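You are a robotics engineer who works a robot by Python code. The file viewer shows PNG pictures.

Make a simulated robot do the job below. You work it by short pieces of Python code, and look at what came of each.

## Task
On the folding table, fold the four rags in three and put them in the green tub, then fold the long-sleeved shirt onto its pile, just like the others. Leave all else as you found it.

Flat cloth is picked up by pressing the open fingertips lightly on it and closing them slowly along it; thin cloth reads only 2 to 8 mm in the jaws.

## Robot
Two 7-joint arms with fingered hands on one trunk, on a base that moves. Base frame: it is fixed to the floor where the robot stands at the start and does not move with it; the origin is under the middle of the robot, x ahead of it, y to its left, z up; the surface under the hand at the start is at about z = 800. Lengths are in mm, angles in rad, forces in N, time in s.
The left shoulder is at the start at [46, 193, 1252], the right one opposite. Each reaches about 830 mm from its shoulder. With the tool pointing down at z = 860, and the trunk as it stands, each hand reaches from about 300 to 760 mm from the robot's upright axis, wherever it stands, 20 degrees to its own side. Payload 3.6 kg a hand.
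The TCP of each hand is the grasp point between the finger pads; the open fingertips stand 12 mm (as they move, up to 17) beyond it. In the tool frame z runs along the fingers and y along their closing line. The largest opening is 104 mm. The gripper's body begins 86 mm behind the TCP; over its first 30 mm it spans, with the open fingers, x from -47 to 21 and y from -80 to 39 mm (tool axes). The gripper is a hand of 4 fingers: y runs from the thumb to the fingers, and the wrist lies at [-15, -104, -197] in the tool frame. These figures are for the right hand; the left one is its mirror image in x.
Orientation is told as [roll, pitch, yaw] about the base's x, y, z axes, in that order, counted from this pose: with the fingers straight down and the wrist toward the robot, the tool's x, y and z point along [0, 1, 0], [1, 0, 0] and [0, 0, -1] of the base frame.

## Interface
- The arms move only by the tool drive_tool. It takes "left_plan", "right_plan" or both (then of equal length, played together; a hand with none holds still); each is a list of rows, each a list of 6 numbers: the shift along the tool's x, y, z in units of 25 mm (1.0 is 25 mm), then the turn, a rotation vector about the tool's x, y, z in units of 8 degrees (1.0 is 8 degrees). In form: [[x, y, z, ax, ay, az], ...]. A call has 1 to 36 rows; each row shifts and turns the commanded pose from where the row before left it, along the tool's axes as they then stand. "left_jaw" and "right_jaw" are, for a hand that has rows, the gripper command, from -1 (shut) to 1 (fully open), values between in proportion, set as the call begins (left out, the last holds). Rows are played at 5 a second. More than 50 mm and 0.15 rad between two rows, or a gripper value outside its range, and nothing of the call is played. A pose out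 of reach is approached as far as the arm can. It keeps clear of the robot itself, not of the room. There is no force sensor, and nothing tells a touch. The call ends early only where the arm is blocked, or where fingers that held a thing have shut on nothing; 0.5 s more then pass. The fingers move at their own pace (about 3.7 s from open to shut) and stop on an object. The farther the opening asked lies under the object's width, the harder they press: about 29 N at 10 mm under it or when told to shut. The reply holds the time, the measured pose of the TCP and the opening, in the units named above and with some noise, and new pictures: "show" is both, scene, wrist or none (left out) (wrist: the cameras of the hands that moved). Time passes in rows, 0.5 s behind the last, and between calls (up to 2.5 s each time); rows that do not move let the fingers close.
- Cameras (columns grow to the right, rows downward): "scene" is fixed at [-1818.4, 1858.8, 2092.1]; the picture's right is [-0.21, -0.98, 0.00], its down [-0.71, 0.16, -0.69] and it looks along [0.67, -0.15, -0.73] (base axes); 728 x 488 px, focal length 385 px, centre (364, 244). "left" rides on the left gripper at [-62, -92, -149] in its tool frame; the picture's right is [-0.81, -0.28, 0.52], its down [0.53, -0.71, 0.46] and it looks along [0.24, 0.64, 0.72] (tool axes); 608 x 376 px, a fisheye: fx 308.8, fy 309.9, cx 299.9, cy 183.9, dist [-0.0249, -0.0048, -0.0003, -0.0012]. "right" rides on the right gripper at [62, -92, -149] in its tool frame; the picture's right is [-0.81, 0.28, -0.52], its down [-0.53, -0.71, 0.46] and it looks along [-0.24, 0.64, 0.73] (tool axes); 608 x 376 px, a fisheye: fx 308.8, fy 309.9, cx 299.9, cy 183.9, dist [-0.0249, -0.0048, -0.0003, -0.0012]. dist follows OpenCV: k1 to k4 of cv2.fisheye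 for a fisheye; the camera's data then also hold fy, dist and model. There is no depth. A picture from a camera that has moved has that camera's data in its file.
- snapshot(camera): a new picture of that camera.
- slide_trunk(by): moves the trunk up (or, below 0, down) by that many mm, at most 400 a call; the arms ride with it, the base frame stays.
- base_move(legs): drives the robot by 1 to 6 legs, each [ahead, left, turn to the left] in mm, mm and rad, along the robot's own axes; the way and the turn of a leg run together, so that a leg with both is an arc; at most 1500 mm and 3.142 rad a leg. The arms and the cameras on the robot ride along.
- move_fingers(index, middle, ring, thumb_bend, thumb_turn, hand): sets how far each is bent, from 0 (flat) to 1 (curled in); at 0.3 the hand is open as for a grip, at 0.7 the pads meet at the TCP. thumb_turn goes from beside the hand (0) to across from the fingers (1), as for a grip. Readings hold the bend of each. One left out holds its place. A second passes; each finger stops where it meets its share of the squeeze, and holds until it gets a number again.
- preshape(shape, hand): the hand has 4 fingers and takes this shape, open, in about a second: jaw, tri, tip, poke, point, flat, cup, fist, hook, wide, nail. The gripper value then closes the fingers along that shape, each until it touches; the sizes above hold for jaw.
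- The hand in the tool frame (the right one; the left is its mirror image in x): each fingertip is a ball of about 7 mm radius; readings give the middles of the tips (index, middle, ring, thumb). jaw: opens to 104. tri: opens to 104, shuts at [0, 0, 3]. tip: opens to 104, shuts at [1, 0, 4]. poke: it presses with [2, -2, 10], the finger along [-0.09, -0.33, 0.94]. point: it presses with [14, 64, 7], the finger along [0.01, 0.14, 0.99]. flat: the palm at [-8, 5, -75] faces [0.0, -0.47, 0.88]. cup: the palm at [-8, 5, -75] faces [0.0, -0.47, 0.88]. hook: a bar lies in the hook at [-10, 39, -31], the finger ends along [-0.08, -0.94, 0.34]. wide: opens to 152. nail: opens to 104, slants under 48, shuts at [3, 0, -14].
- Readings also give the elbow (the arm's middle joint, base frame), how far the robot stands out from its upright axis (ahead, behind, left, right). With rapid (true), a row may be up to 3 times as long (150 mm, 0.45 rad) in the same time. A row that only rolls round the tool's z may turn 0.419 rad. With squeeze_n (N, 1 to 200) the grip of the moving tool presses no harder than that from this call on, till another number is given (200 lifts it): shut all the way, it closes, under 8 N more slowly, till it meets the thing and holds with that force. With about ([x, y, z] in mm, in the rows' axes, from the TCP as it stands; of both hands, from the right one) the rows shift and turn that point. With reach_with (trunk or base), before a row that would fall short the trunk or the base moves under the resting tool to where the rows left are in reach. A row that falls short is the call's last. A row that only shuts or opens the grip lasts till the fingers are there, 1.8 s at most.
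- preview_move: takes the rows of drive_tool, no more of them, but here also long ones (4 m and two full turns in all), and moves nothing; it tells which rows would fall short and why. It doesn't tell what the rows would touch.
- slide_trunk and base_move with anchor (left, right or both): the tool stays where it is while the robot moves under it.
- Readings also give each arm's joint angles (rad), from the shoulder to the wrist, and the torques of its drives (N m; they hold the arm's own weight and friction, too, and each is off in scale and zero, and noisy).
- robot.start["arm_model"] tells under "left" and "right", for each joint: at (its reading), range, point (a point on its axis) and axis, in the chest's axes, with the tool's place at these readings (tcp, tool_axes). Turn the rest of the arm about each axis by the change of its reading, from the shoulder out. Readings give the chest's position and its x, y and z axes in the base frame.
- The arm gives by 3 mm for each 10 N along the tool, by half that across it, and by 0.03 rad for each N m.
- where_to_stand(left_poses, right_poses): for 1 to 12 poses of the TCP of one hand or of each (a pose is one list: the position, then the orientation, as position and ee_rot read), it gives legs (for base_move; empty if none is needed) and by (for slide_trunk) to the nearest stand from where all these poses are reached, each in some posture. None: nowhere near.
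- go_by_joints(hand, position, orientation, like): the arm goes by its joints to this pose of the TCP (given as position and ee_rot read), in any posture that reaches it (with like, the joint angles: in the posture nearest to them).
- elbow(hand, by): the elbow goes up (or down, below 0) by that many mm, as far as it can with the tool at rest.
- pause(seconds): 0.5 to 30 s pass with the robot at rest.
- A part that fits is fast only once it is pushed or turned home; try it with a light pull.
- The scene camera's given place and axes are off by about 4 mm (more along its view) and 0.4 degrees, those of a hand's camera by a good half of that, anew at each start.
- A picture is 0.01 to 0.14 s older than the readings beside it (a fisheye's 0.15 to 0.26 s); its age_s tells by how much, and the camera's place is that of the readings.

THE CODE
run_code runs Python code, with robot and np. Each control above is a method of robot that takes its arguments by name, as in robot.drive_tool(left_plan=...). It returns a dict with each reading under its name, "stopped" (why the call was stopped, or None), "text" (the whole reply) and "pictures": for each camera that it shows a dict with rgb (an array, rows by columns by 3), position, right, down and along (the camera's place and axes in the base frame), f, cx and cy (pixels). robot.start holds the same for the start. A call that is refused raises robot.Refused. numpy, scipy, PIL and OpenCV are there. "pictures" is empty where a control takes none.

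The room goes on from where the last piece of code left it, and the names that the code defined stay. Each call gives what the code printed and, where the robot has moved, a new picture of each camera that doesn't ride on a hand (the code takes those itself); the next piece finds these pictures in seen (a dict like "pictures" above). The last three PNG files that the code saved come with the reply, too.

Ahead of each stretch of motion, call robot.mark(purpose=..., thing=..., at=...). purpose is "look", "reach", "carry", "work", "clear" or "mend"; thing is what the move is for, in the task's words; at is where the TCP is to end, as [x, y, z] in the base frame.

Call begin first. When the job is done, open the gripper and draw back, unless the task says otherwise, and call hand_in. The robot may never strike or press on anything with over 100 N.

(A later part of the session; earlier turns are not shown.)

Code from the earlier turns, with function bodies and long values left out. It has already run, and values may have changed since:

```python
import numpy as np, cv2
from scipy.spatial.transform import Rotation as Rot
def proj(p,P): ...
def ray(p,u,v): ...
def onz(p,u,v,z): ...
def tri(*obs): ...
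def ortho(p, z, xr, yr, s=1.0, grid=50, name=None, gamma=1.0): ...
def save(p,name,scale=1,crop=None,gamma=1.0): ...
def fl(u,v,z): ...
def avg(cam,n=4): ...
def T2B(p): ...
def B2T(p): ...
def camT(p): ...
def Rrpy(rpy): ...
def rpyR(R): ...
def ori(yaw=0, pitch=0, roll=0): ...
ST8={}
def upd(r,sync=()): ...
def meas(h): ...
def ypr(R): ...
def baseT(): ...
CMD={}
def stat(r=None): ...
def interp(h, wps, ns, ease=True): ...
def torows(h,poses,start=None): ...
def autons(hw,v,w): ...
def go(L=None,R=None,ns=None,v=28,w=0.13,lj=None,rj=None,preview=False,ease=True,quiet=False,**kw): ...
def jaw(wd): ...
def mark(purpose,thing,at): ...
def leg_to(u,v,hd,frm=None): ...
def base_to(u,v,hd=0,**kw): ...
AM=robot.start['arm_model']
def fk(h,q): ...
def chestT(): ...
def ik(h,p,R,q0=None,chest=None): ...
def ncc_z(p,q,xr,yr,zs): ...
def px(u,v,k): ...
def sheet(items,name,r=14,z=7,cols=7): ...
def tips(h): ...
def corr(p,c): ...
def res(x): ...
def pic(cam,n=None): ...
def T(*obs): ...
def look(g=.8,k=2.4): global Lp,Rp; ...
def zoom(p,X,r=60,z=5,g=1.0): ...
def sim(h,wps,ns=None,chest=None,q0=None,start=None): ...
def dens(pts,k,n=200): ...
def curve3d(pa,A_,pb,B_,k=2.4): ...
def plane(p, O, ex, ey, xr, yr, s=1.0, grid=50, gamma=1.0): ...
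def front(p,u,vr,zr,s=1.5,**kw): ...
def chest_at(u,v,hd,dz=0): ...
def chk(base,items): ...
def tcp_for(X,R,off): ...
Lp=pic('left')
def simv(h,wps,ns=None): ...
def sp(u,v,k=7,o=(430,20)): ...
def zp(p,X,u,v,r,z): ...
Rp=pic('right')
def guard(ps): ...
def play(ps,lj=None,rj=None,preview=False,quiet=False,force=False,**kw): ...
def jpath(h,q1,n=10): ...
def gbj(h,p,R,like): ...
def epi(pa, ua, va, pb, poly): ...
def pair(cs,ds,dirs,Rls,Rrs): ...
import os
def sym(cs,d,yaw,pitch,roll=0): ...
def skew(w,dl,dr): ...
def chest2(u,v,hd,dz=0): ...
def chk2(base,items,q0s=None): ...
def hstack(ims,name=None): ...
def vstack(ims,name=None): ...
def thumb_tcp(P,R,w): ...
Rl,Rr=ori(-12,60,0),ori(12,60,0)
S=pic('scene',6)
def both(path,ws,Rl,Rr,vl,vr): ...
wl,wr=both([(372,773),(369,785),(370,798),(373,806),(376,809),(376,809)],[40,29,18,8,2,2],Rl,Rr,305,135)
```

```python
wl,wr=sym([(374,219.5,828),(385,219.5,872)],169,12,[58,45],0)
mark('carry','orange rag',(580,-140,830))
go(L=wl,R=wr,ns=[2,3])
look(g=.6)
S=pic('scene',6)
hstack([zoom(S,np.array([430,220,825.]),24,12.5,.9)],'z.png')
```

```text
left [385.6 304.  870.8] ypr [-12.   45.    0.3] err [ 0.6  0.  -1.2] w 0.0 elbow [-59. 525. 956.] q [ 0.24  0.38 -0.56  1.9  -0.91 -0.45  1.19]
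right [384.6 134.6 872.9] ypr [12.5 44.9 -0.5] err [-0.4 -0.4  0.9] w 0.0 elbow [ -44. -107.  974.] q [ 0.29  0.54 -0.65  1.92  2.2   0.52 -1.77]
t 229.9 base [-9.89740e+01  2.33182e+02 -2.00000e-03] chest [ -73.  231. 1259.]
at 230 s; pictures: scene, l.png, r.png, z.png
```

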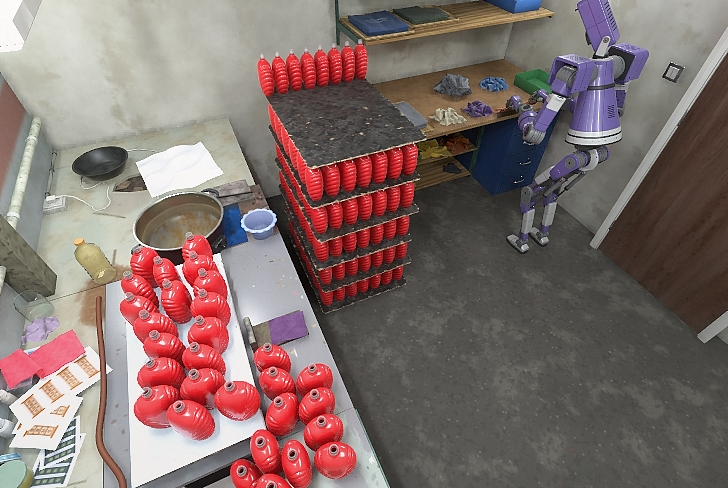

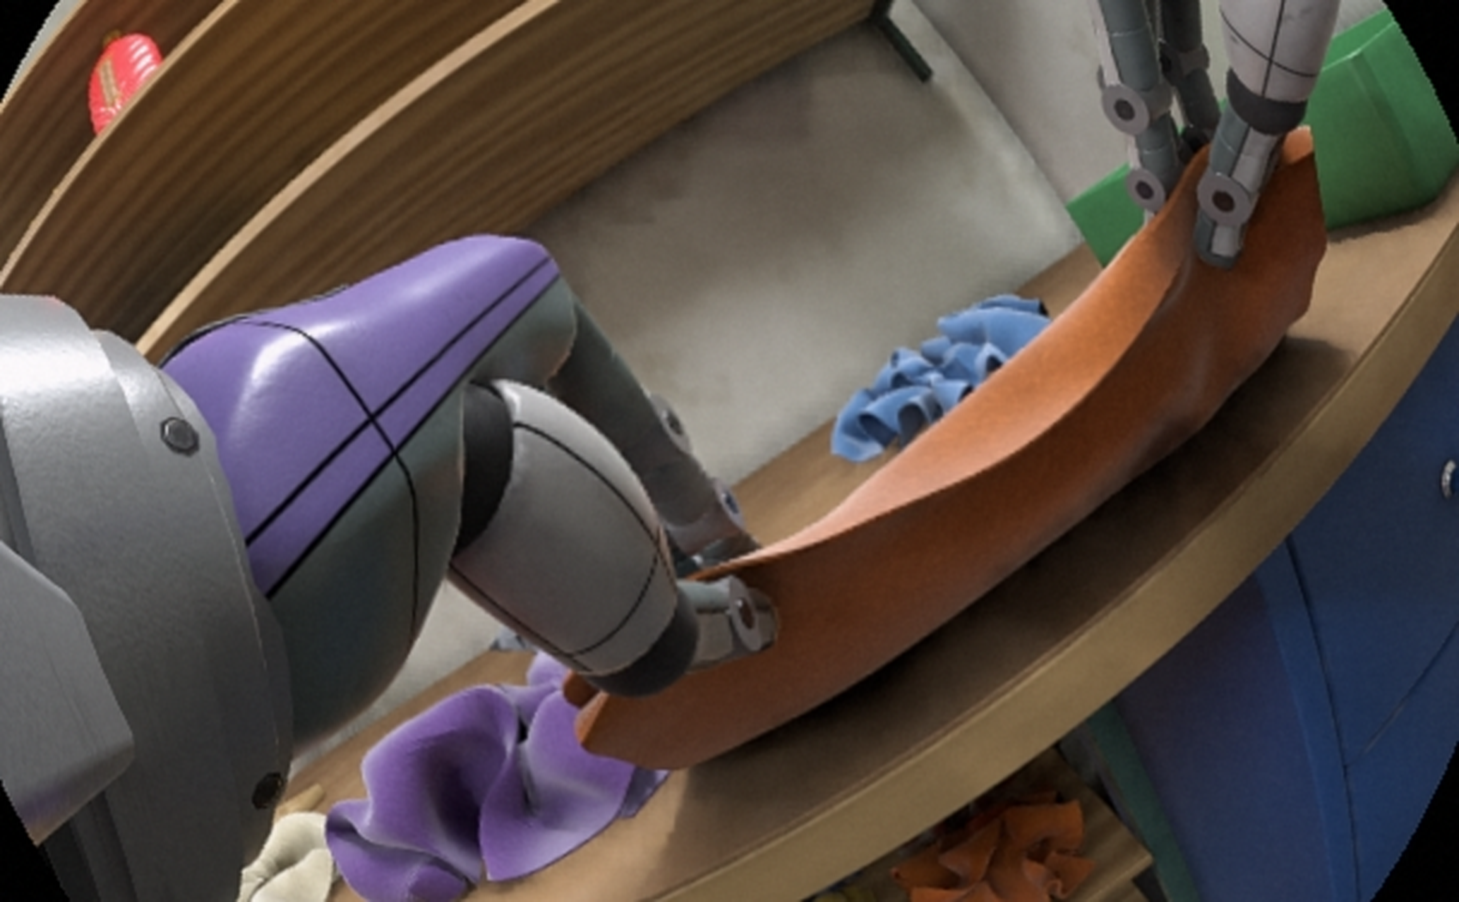

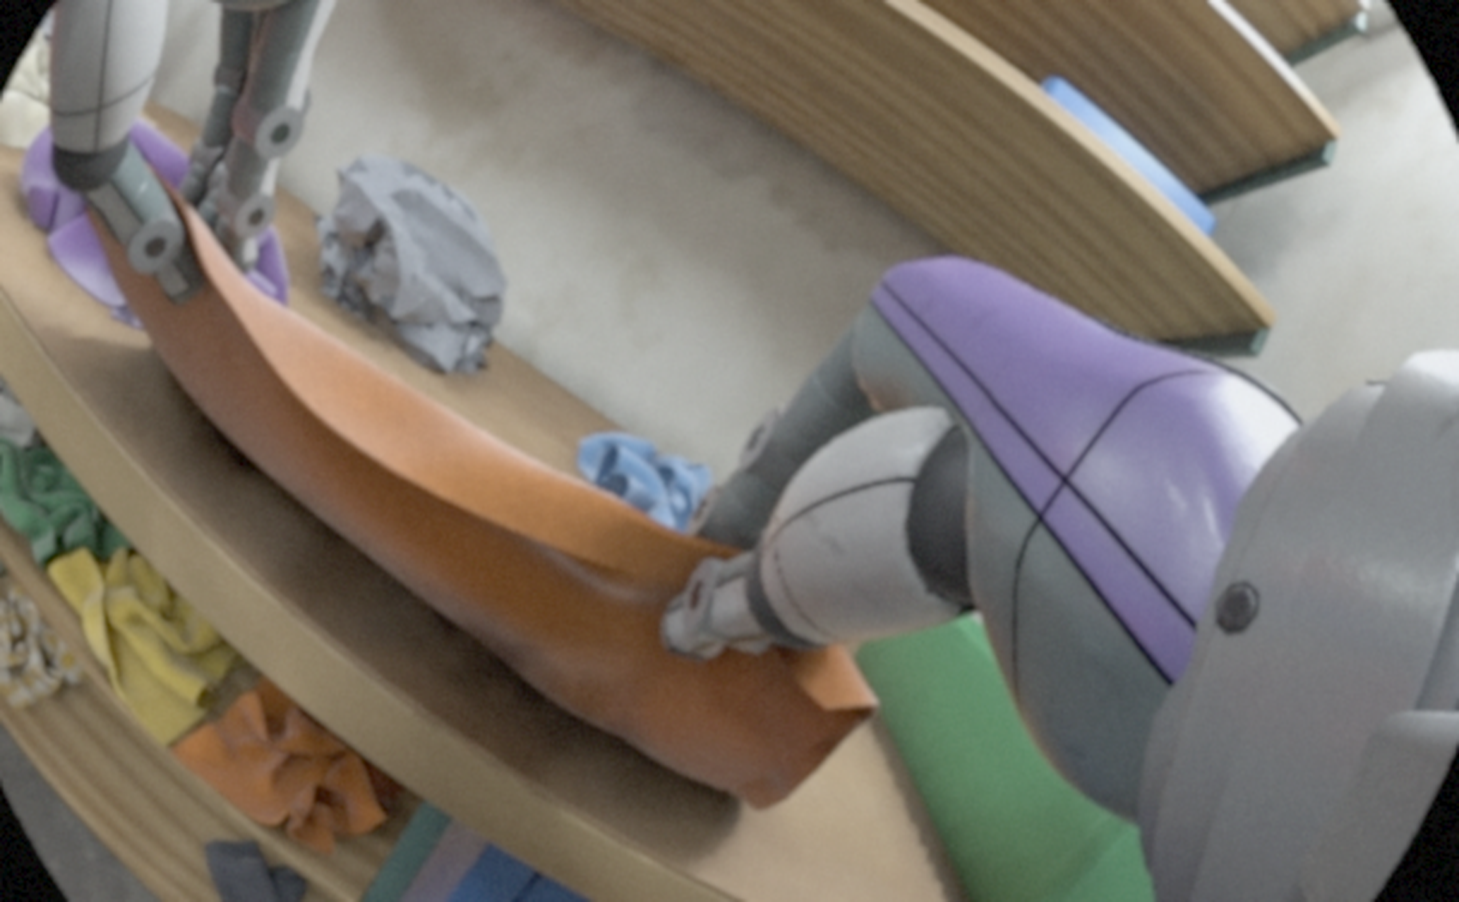

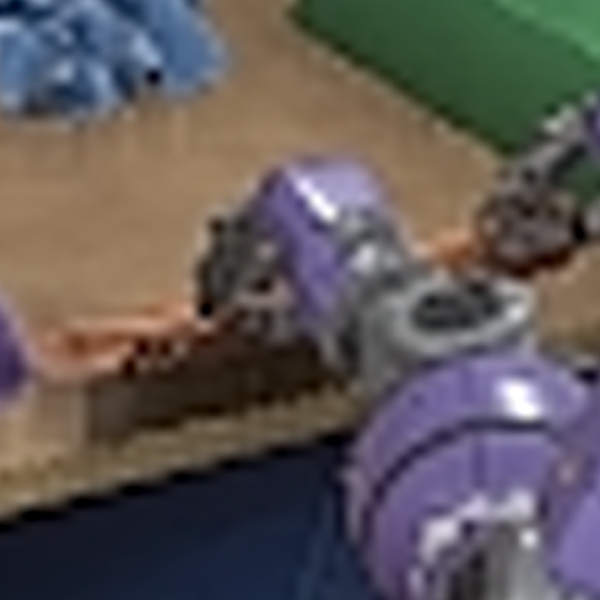

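```python
from scipy.optimize import least_squares
def ik_el(h,p,R,q0,ev,chest=None):
    # IK with a wished elbow v
    c,C=chest or chestT(); pl=C.T@(np.array(p,float)-c); Rl=C.T@R; rg=np.array(AM[h]['range'])
    q0=np.clip(np.array(q0,float),rg[:,0]+1e-3,rg[:,1]-1e-3)
    def f(q):
        a,B,pts,_=fk(h,q); e=C@pts[3]+c
        return np.r_[(a-pl)/10,Rot.from_matrix(B@Rl.T).as_rotvec()*20,(q-q0)*0.01,(e[1]-ev)/100]
    s=least_squares(f,q0,bounds=(rg[:,0],rg[:,1])); return s.x,(fk(h,s.x)[2]@C.T+c)[3]
q0=np.array(ST8['right_joint angles'])
for y,pt in [(12,45),(12,50),(20,45),(20,50)]:
    for ev in (-107,-70,-40,-10,10):
        q,e=ik_el('right',CMD['right'][0],ori(y,pt,0),q0,ev); print(y,pt,q.round(2),e.round())
wl,wr=sym([(430,219.5,960),(480,219.5,1030)],169,12,[25,10],0)
go(L=wl,R=wr,ns=[5,4],preview=True)
```

```text
12 45 [ 0.3   0.54 -0.66  1.91  2.18  0.53 -1.74] [ -42. -107.  975.]
12 45 [ 0.2   0.4  -0.48  1.91  2.3   0.38 -2.  ] [-70. -70. 959.]
12 45 [ 0.14  0.29 -0.37  1.91  2.48  0.29 -2.28] [-85. -40. 950.]
12 45 [ 0.11  0.18 -0.27  1.91  2.8   0.24 -2.68] [-97. -10. 946.]
12 45 [ 0.1   0.16 -0.25  1.91  2.86  0.23 -2.77] [-99.  -4. 945.]
12 50 [ 0.29  0.54 -0.69  1.86  1.88  0.52 -1.46] [ -43. -107.  975.]
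12 50 [ 0.19  0.4  -0.49  1.86  1.88  0.35 -1.59] [-73. -70. 959.]
12 50 [ 0.13  0.29 -0.37  1.86  1.94  0.22 -1.75] [-89. -40. 951.]
12 50 [ 0.1   0.18 -0.27  1.86  2.2   0.12 -2.09] [-101.  -10.  946.]
12 50 [ 0.08  0.11 -0.21  1.86  2.84  0.07 -2.79] [-106.   10.  945.]
20 45 [ 0.25  0.53 -0.53  1.89  2.37  0.28 -1.94] [ -52. -107.  975.]
20 45 [ 0.18  0.39 -0.37  1.89  2.86  0.19 -2.56] [-73. -71. 959.]
20 45 [ 0.18  0.38 -0.37  1.89  2.86  0.19 -2.57] [-74. -69. 958.]
20 45 [ 0.17  0.38 -0.36  1.89  2.86  0.19 -2.57] [-75. -67. 958.]
20 45 [ 0.17  0.37 -0.36  1.89  2.86  0.19 -2.58] [-76. -66. 957.]
20 50 [ 0.25  0.53 -0.55  1.84  1.79  0.26 -1.38] [ -54. -107.  975.]
20 50 [ 0.17  0.39 -0.38  1.84  1.95  0.1  -1.66] [-77. -70. 959.]
20 50 [ 0.14  0.31 -0.3   1.84  2.86  0.03 -2.63] [-86. -50. 953.]
20 50 [ 0.14  0.31 -0.3   1.84  2.86  0.03 -2.64] [-86. -48. 953.]
20 50 [ 0.14  0.3  -0.3   1.84  2.86  0.03 -2.64] [-87. -47. 952.]
9 rows: right hand would fall short: row 4, 5, 6, 7, 8, 9 (row 4: joint 5 at its end (1 is at the shoulder); short by 15.0 mm and 0.035 rad; another posture of the arm reaches the last pose; with reach_with the robot looks for a place from which the rows are in reach)
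left fingertips at the last pose, as now bent (base frame): [[412.0, 387.0, 1027.0], [410.0, 402.0, 1027.0], [411.0, 418.0, 1029.0], [396.0, 391.0, 1025.0]]
right fingertips at the last pose, as now bent (base frame): [[451.0, 234.0, 1026.0], [455.0, 218.0, 1026.0], [455.0, 202.0, 1030.0], [439.0, 223.0, 1024.0]]
at 230 s; pictures: scene
```

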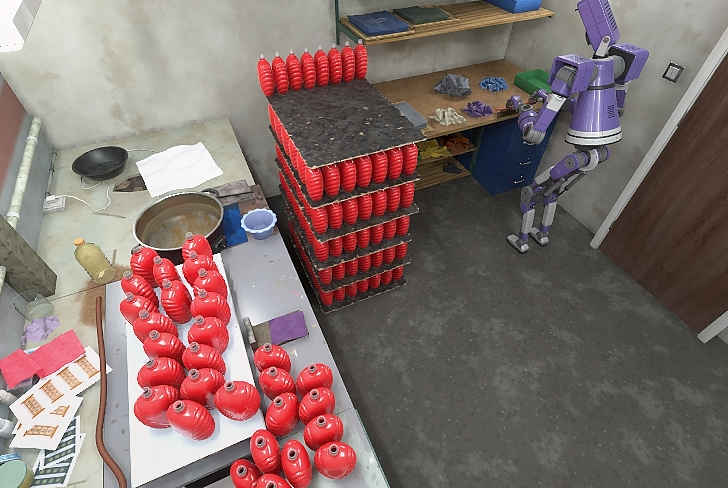

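```python
def prev(L=None,R=None,ns=None,ease=True):
    hw={h:x for h,x in (('left',L),('right',R)) if x is not None}
    rows={h+'_plan':torows(h,interp(h,x,ns,ease)) for h,x in hw.items()}
    return robot.preview_move(**{k:x[:36] for k,x in rows.items()})['text']
for y1 in (18,22,26,30,34):
    for p1 in (56,62):
        wr=[((385,135,875),ori(y1,p1,0)),((400,135,900),ori(y1+3,35,0)),((480,135,1030),ori(12,10,0))]
        t=prev(R=wr,ns=[4,4,6]); print(y1,p1,t[:150].replace('\n',' '))
```

```text
18 56 every row is in reach right fingertips at the last pose, as now bent (base frame): [[450.0, 234.0, 1026.0], [455.0, 218.0, 1026.0], [455.0, 202.0, 103
18 62 right hand would fall short: row 10, 11, 12, 13, 14 (row 10: joint 5 at its end (1 is at the shoulder); short by 17.0 mm and 0.035 rad; another postur
22 56 every row is in reach right fingertips at the last pose, as now bent (base frame): [[451.0, 234.0, 1026.0], [455.0, 218.0, 1026.0], [455.0, 202.0, 103
22 62 every row is in reach right fingertips at the last pose, as now bent (base frame): [[451.0, 234.0, 1026.0], [455.0, 218.0, 1026.0], [455.0, 202.0, 103
26 56 every row is in reach right fingertips at the last pose, as now bent (base frame): [[450.0, 234.0, 1026.0], [455.0, 218.0, 1026.0], [455.0, 202.0, 103
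26 62 every row is in reach right fingertips at the last pose, as now bent (base frame): [[451.0, 234.0, 1026.0], [455.0, 218.0, 1026.0], [455.0, 202.0, 103
30 56 every row is in reach right fingertips at the last pose, as now bent (base frame): [[450.0, 234.0, 1026.0], [455.0, 218.0, 1026.0], [455.0, 202.0, 103
30 62 every row is in reach right fingertips at the last pose, as now bent (base frame): [[450.0, 234.0, 1026.0], [455.0, 218.0, 1026.0], [455.0, 202.0, 103
34 56 every row is in reach right fingertips at the last pose, as now bent (base frame): [[450.0, 234.0, 1026.0], [455.0, 218.0, 1026.0], [455.0, 202.0, 103
34 62 every row is in reach right fingertips at the last pose, as now bent (base frame): [[450.0, 234.0, 1026.0], [455.0, 218.0, 1026.0], [455.0, 202.0, 103
at 230 s; pictures: scene
```

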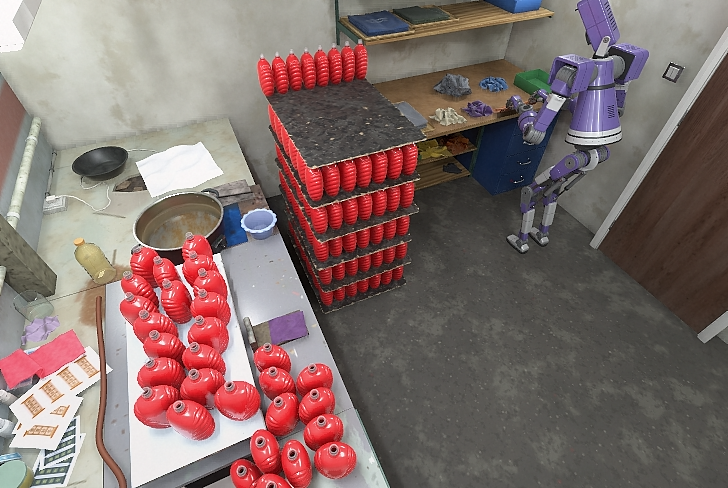

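```python
wr=[((387,136,876),ori(26,56,0)),((405,136,903),ori(29,35,0)),((470,136,990),ori(18,15,0))]
wl=[((387,303,876),ori(-12,45,0)),((405,303,903),ori(-10,33,0)),((470,303,990),ori(-6,15,0))]
print(prev(L=wl,R=wr,ns=[3,3,5])[:200])
go(L=wl,R=wr,ns=[3,3,5],force=True)
look(g=.7)
S=pic('scene',6)
hstack([front(Lp,475,(40,400),(820,1040),1.6),front(Rp,475,(40,400),(820,1040),1.6),zoom(S,np.array([470,220,925.]),24,12.5,.9)],'z.png')
```

```text
every row is in reach
left fingertips at the last pose, as now bent (base frame): [[403.0, 385.0, 987.0], [400.0, 400.0, 986.0], [399.0, 416.0, 989.0], [387.0, 386.0, 984.0]]
right fingertips at the l
left [470.  303.  988.7] ypr [-6.  15.1  0.4] err [-0.  -0.  -1.3] w 0.0 elbow [ 140.  521. 1026.] q [ 0.97  0.38 -0.68  1.89  0.16 -1.4   0.66]
right [468.9 135.6 990.3] ypr [18.2 14.8 -0.3] err [-1.1 -0.4  0.3] w 0.0 elbow [110. -21. 992.] q [ 0.81  0.22 -0.3   1.89  0.31 -1.36  0.11]
t 233.1 base [-9.90920e+01  2.33104e+02 -2.00000e-03] chest [ -74.  231. 1259.]
at 235 s; pictures: scene, l.png, r.png, z.png
```

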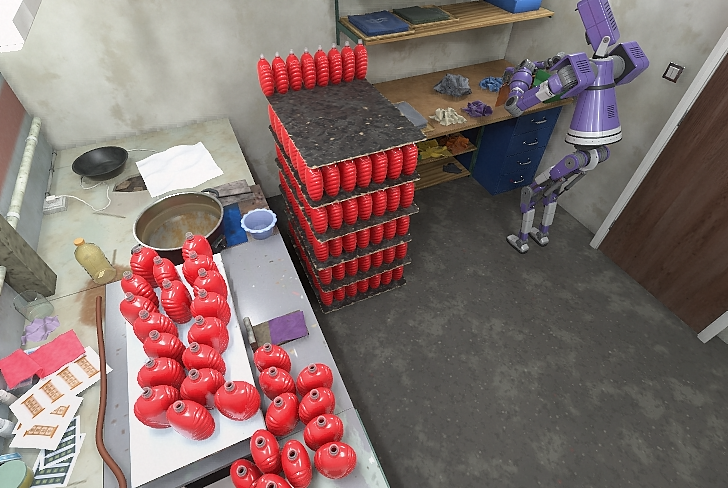

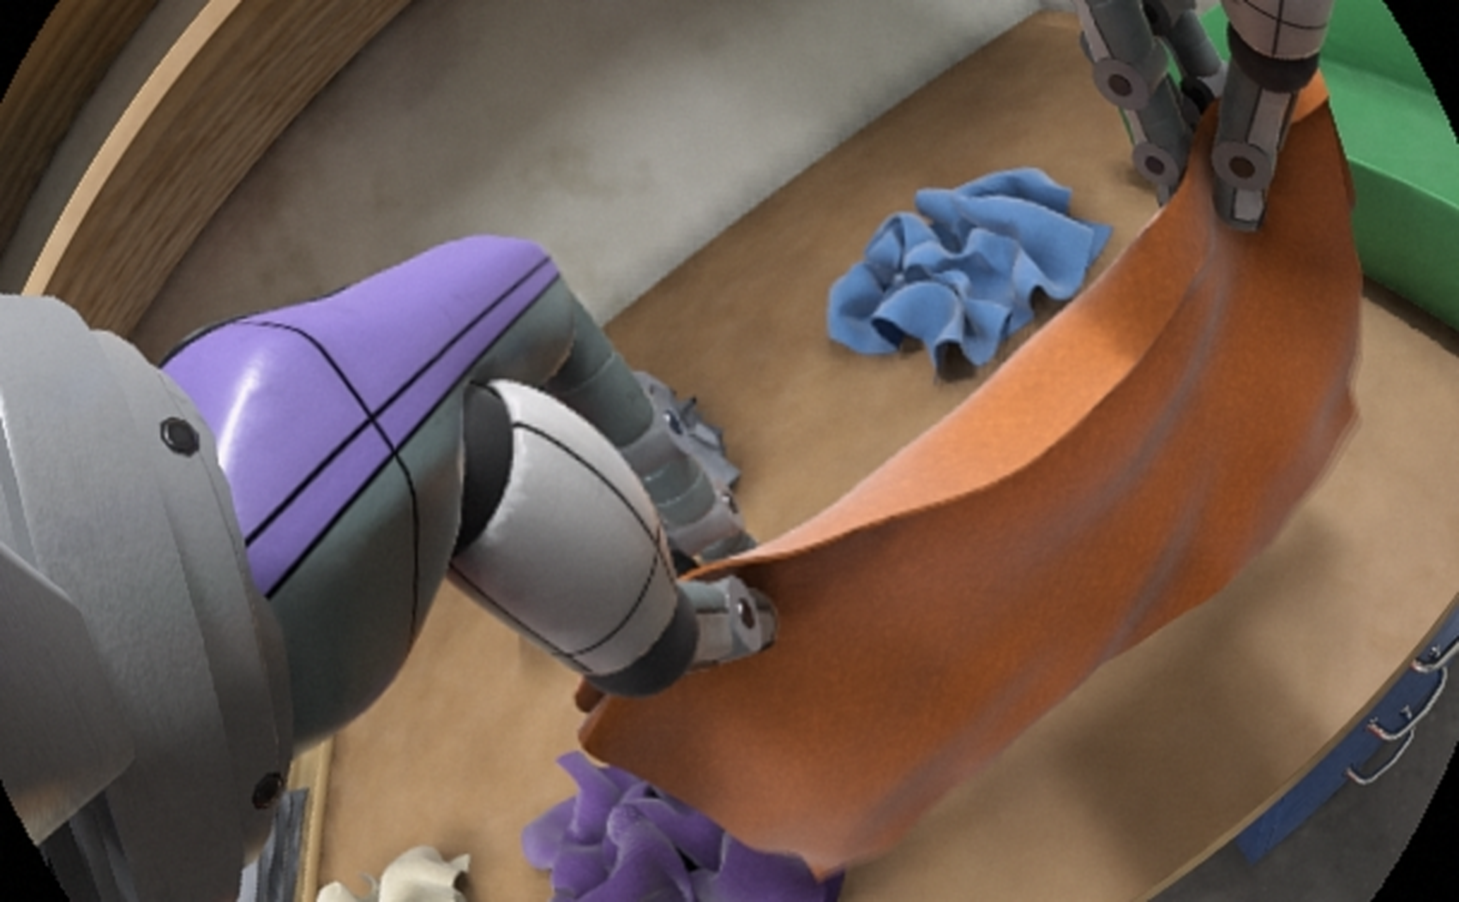

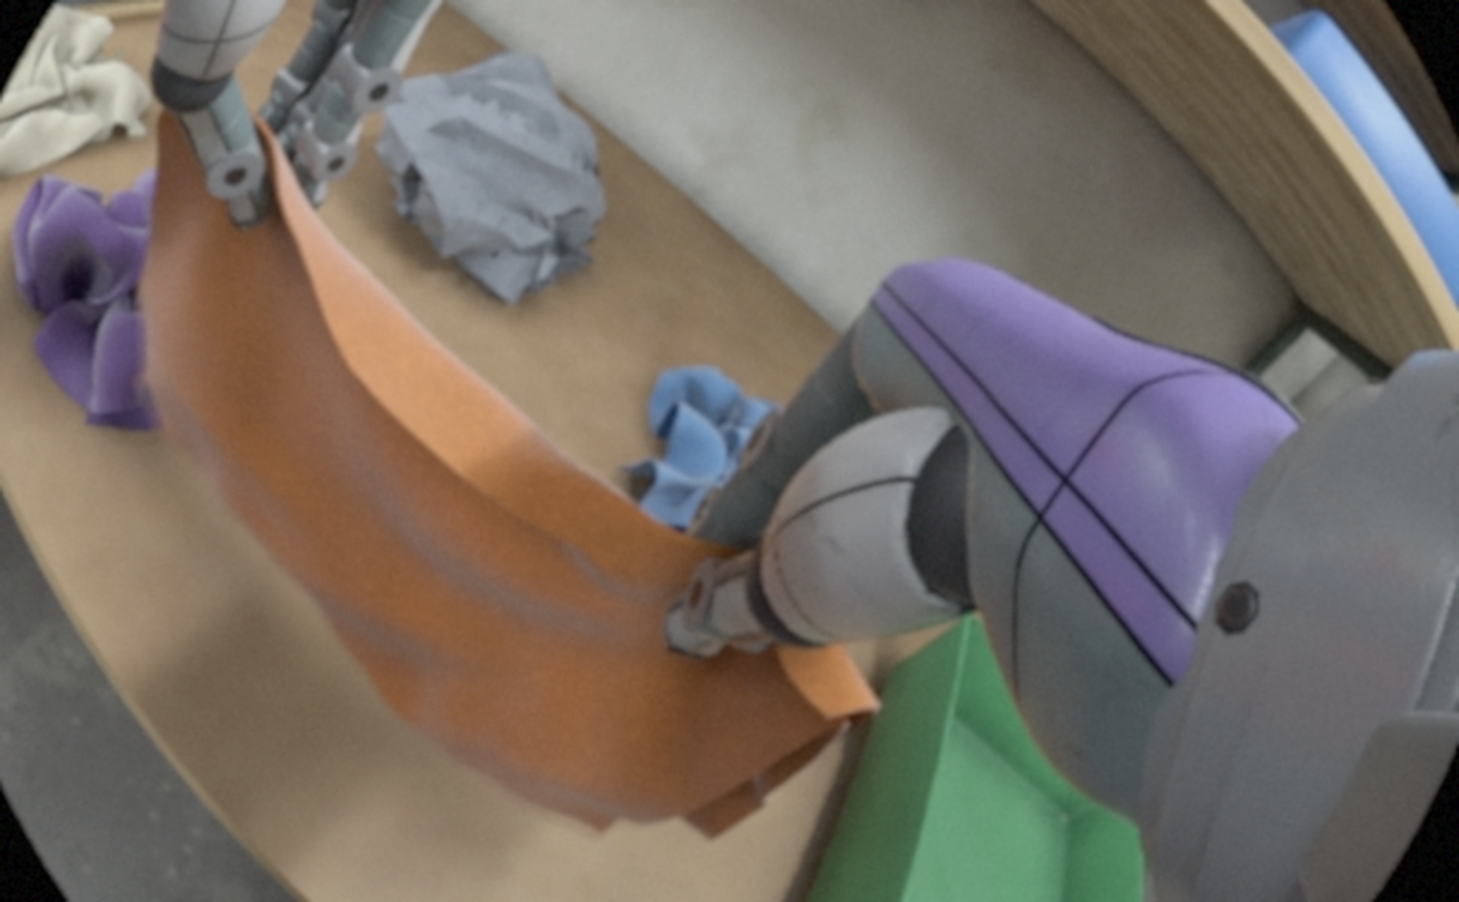

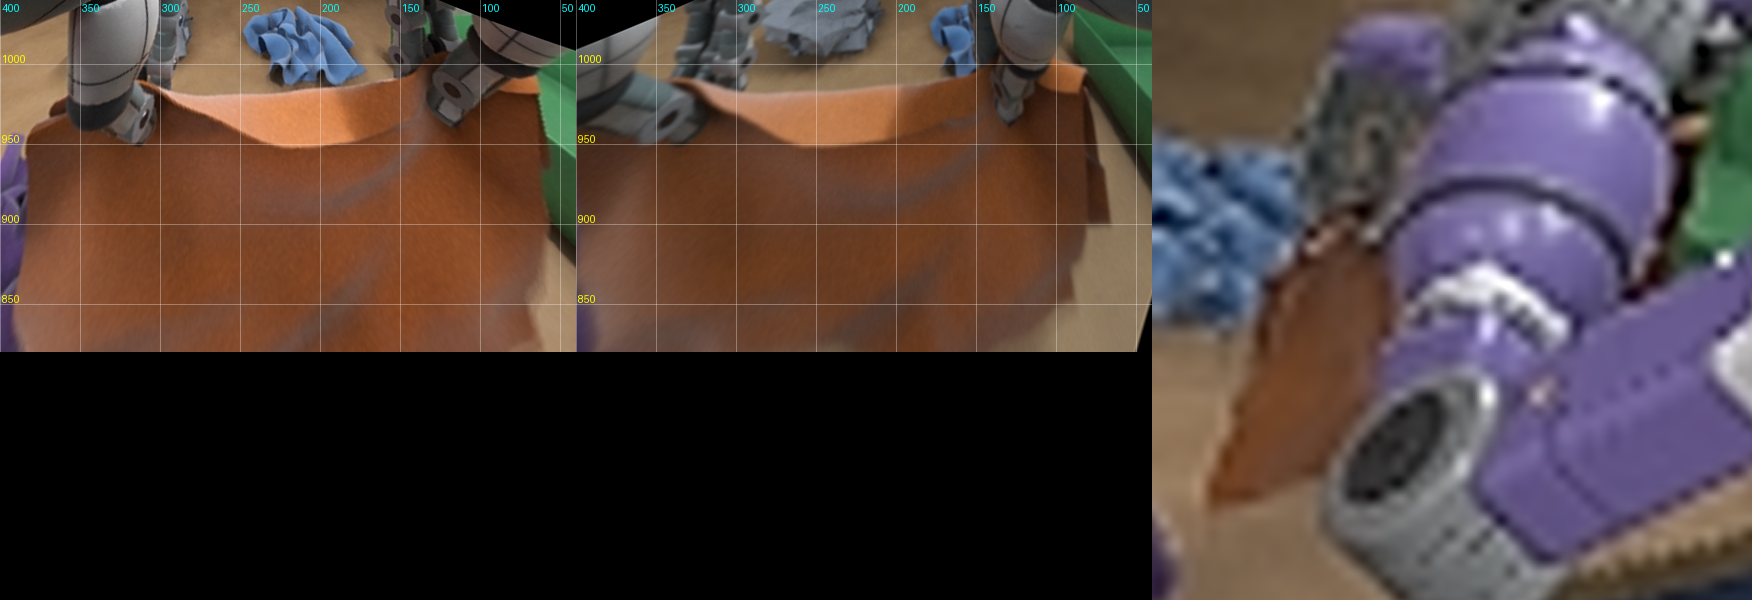

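```python
def pairyaw(c,d,yw,pitch,dl=0,dr=0,roll=0):
    n=np.array([-np.sin(np.radians(yw)),np.cos(np.radians(yw)),0]); c=np.array(c,float)
    return (c+n*d/2,ori(yw+dl,pitch,-roll)),(c-n*d/2,ori(yw+dr,pitch,roll))
a=pairyaw((462,290,1040),169,-22,12,-4,18); b=pairyaw((454,354,1052),170,-42,10,-2,18)
wl,wr=[a[0],b[0]],[a[1],b[1]]
sim('left',wl,[4,4]); sim('right',wr,[4,4]); t=prev(L=wl,R=wr,ns=[4,4]); print(t[:200])
assert t.startswith('every')
go(L=wl,R=wr,ns=[4,4],quiet=True)
base_to(120,270,np.radians(-48))
look(g=.8)
```

```text
left maxerr 0.0 q [ 1.24  0.61 -0.47  1.45  1.18 -1.3  -0.39] elbow [ 168.  591. 1109.] v range 535.0 592.0 zmin 1035.0 wrist [ 452.  495. 1191.]
right maxerr 0.0 q [ 0.98 -0.34 -0.71  1.72 -0.62 -1.99  0.82] elbow [ 136.  160. 1036.] v range -5.0 160.0 zmin 991.0 wrist [ 303.  317. 1191.]
every row is in reach
left fingertips at the last pose, as now bent (base frame): [[417.0, 505.0, 1049.0], [424.0, 518.0, 1049.0], [434.0, 531.0, 1051.0], [406.0, 516.0, 1048.0]]
right fingertips at t
left [ 667.7  -57.4 1051.5] ypr [-91.7  10.3   0.2] err [0. 0. 0.] w 0.0 elbow [ 568.  319. 1112.] q [ 1.25  0.63 -0.5   1.46  1.2  -1.27 -0.37]
right [ 498.2  -57.1 1052.4] ypr [-71.5  10.   -0.2] err [0. 0. 0.] w 0.0 elbow [ 225.   40. 1037.] q [ 1.   -0.32 -0.73  1.72 -0.59 -2.01  0.84]
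t 240.8 base [114.248 271.999  -0.835] chest [ 137.  250. 1258.]
at 241 s; pictures: scene, l.png, r.png
```

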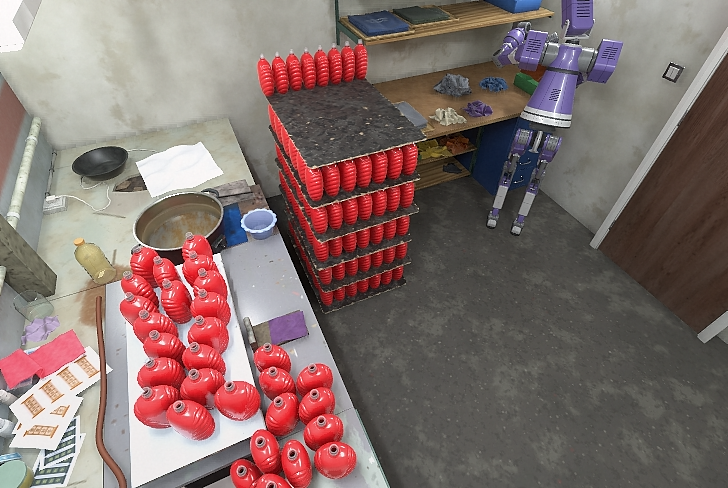

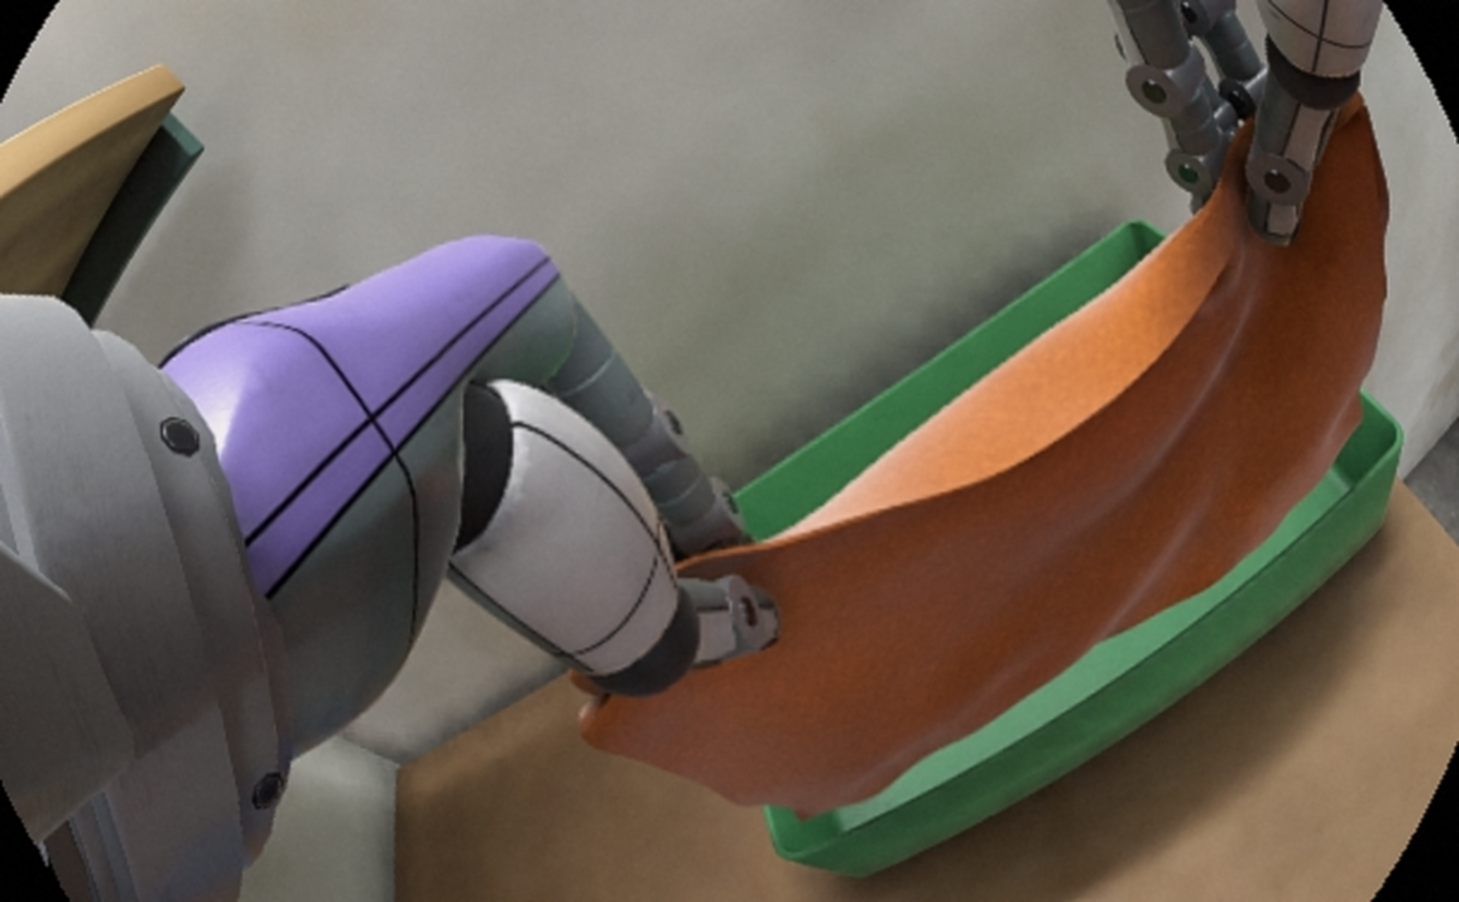

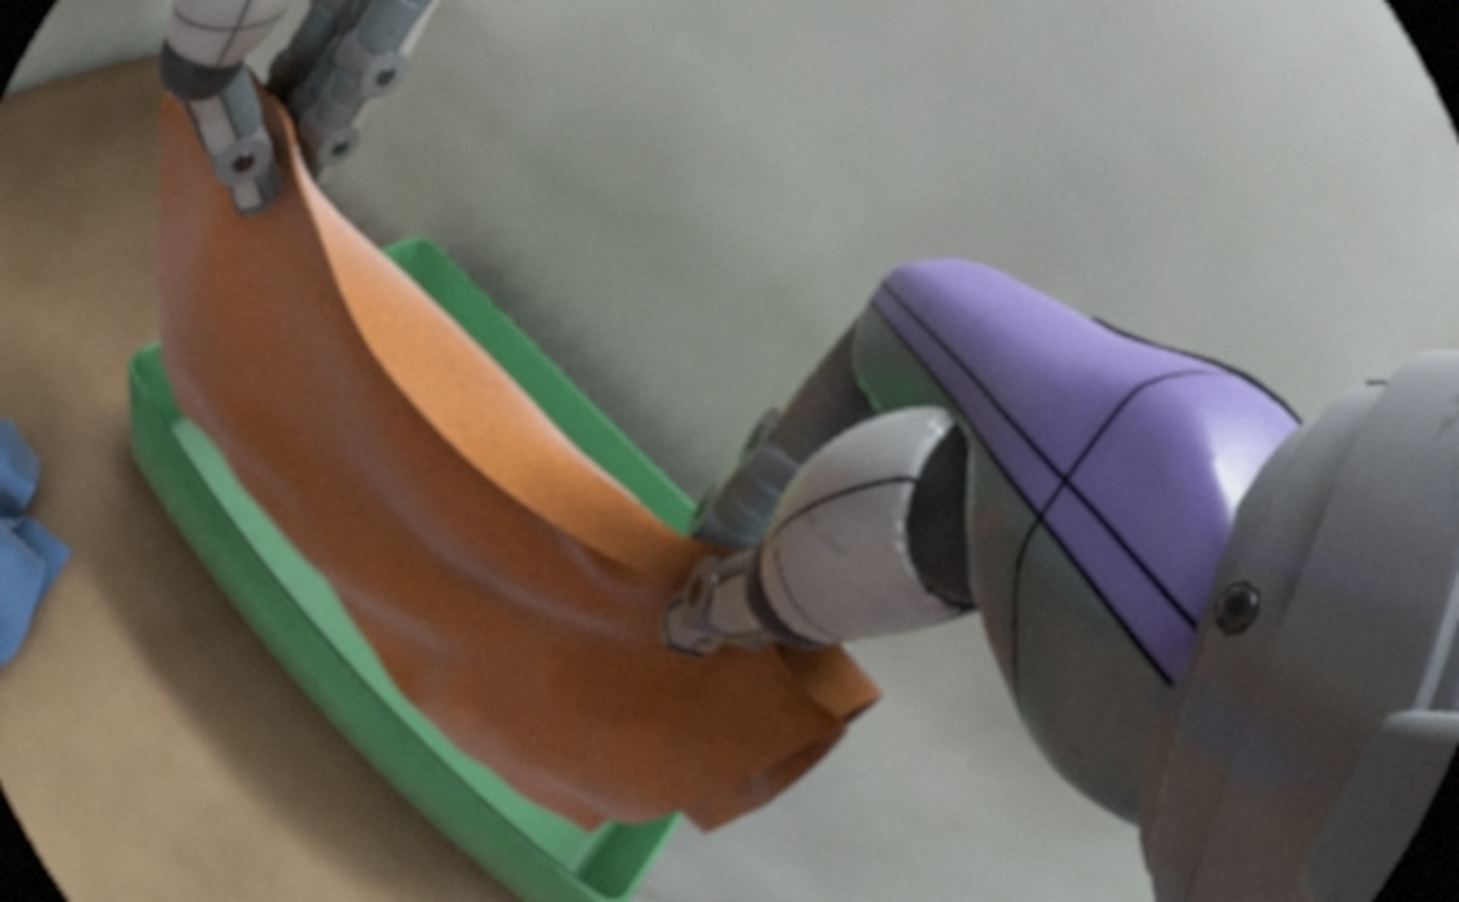

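```python
print(T((Lp,783,860,2.4),(Rp,130,360,2.4)),T((Lp,1405,432,2.4),(Rp,615,903,2.4)))
for p,u,v in [(Lp,1138,220),(Rp,420,238),(Lp,783,860),(Lp,1405,432),(Rp,130,360)]: print(onz(p,*px(u,v,2.4),885).round())
print('floor corners',onz(Lp,*px(832,815,2.4),804).round(),onz(Lp,*px(1335,465,2.4),804).round(),onz(Rp,*px(172,428,2.4),804).round(),onz(Rp,*px(580,868,2.4),804).round())
print('strip: hem left',T((Lp,815,816,2.4),(Rp,178,400,2.4)),'hem right',T((Lp,1360,420,2.4),(Rp,590,830,2.4)),'top right',T((Lp,1362,97,2.4),(Rp,882,697,2.4)), 'top left',T((Lp,582,725,2.4),(Rp,163,100,2.4)))
hstack([ortho(Lp,885,(380,790),(-300,0),1.7),ortho(Rp,885,(380,790),(-300,0),1.7)],'z.png')
```

```text
(array([758.8, -43.6, 875.5]), [0.9, 0.9]) (array([414.6, -42.4, 884.6]), [0.3, 0.3])
[ 418. -258.  885.]
[ 753. -255.  885.]
[754. -39. 885.]
[415. -42. 885.]
[752. -41. 885.]
floor corners [757. -82. 804.] [413. -88. 804.] [754. -71. 804.] [414. -76. 804.]
strip: hem left (array([762.8, -81.1, 814.7]), [0.2, 0.2]) hem right (array([453.9, -44.8, 926.6]), [0.1, 0.1]) top right (array([ 452.2,  -48.8, 1069.6]), [4.7, 4.7]) top left (array([ 711.5,  -28.2, 1056.8]), [1.8, 1.8])
at 241 s; pictures: z.png
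```

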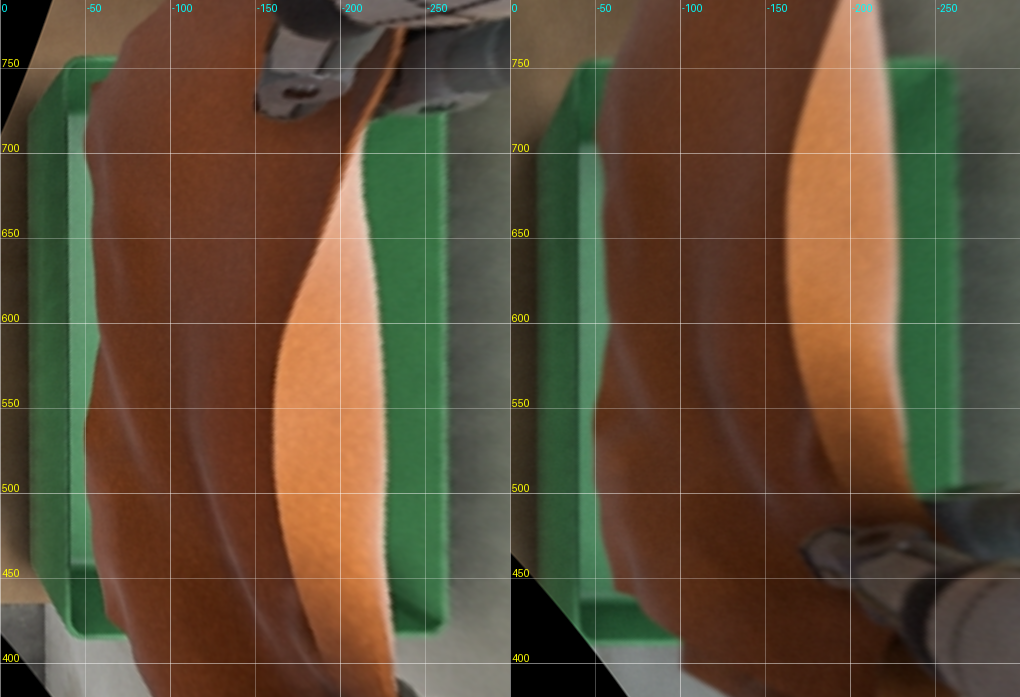

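```python
def tubpath(vz,d,pitch,u=580,dl=-2,dr=18):
    P=[pairyaw((u,v,z),d,-90,p,dl,dr) for (v,z),p in zip(vz,pitch)]
    return [a for a,b in P],[b for a,b in P]
wl,wr=tubpath([(-160,1035),(-226,985),(-222,945),(-192,908),(-157,870),(-124,832)],171,[12,12,12,12,10,8])
ns=[4,4,3,3,3,3]
sim('left',wl,ns); sim('right',wr,ns); t=prev(L=wl,R=wr,ns=ns); print(t[:300])
assert t.startswith('every')
go(L=wl,R=wr,ns=ns)
look(g=.8)
```

```text
left maxerr 18.6 q [ 1.48  0.1  -0.43  0.03  1.31 -0.84 -1.35] elbow [ 504.  160. 1146.] v range 133.0 308.0 zmin 1113.0 wrist [697. -41. 971.]
right maxerr 0.0 q [ 0.76 -0.16 -0.66  1.34 -0.55 -1.41  1.1 ] elbow [156.  42. 983.] v range -27.0 42.0 zmin 983.0 wrist [452. -41. 974.]
left hand would fall short: row 9 (row 9: the arm is stretched; short by 13.0 mm and 0.0 rad; another posture of the arm reaches the last pose; with reach_with the robot looks for a place from which the rows are in reach)
left fingertips at the last pose, as now bent (base frame): [[672.0, 9.0, 830.
Traceback (most recent call last):
  File "code122", line 7, in <module>
    assert t.startswith('every')
           ~~~~~~~~~~~~^^^^^^^^^
AssertionError
at 243 s; pictures: scene
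```

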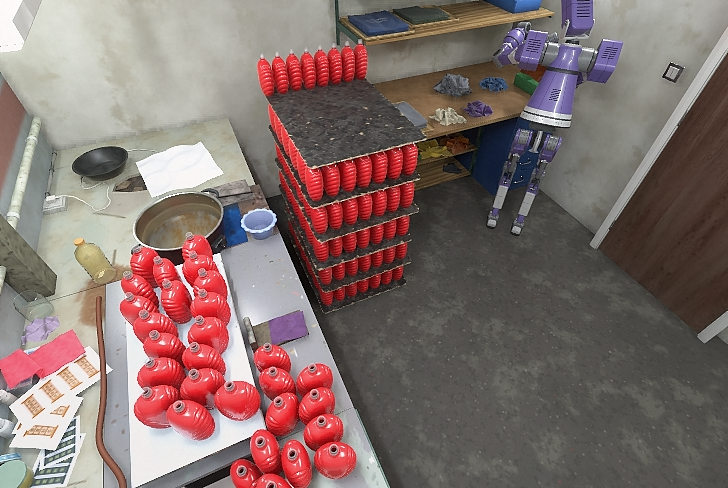

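```python
base_to(120,210,np.radians(-48))
wl,wr=tubpath([(-185,1025),(-226,985),(-222,945),(-192,908),(-157,870),(-124,832)],171,[12,12,12,12,10,8])
ns=[3,3,3,3,3,3]
sim('left',wl,ns); sim('right',wr,ns); t=prev(L=wl,R=wr,ns=ns); print(t[:300])
assert t.startswith('every')
go(L=wl,R=wr,ns=ns)
look(g=.8)
```

```text
left [ 672.4 -120.7 1051.4] ypr [-91.9  10.3   0.2] err [0. 0. 0.] w 0.0 elbow [ 574.  257. 1112.] q [ 1.25  0.63 -0.5   1.46  1.2  -1.27 -0.37]
right [ 502.8 -120.1 1052.2] ypr [-71.6   9.9  -0.2] err [0. 0. 0.] w 0.0 elbow [ 230.  -21. 1037.] q [ 1.   -0.32 -0.73  1.72 -0.59 -2.01  0.84]
t 244.0 base [123.018 211.717  -0.833] chest [ 143.  188. 1258.]
left maxerr 0.0 q [ 1.    0.48 -0.57  1.09  1.19 -0.9  -0.74] elbow [ 525.  246. 1044.] v range 164.0 246.0 zmin 1044.0 wrist [684. -33. 974.]
right maxerr 0.0 q [ 0.69 -0.19 -0.77  1.43 -0.62 -1.51  1.17] elbow [153.   5. 974.] v range -63.0 5.0 zmin 974.0 wrist [452. -41. 974.]
every row is in reach
left fingertips at the last pose, as now bent (base frame): [[672.0, 10.0, 830.0], [687.0, 14.0, 830.0], [703.0, 15.0, 832.0], [672.0, 24.0, 829.0]]
right fingertips at the last pose, as now bent (base frame): [[517.0, -30.0, 828.0], [502.0, -35.0, 827.0], [485.0, -37.0, 831.0]
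left [ 665.5 -122.8  832.3] ypr [-92.1   8.1   0.3] err [0.  1.2 0.3] w 0.0 elbow [ 525.  247. 1042.] q [ 1.    0.48 -0.55  1.1   1.18 -0.91 -0.74]
right [ 494.5 -122.8  832.4] ypr [-72.1   8.2  -0.1] err [0.  1.2 0.4] w 0.0 elbow [158. -63. 996.] q [ 0.9  -0.03 -1.09  1.43 -0.3  -1.64  1.43]
t 250.0 base [123.077 211.501  -0.833] chest [ 143.  188. 1258.]
at 250 s; pictures: scene, l.png, r.png
```

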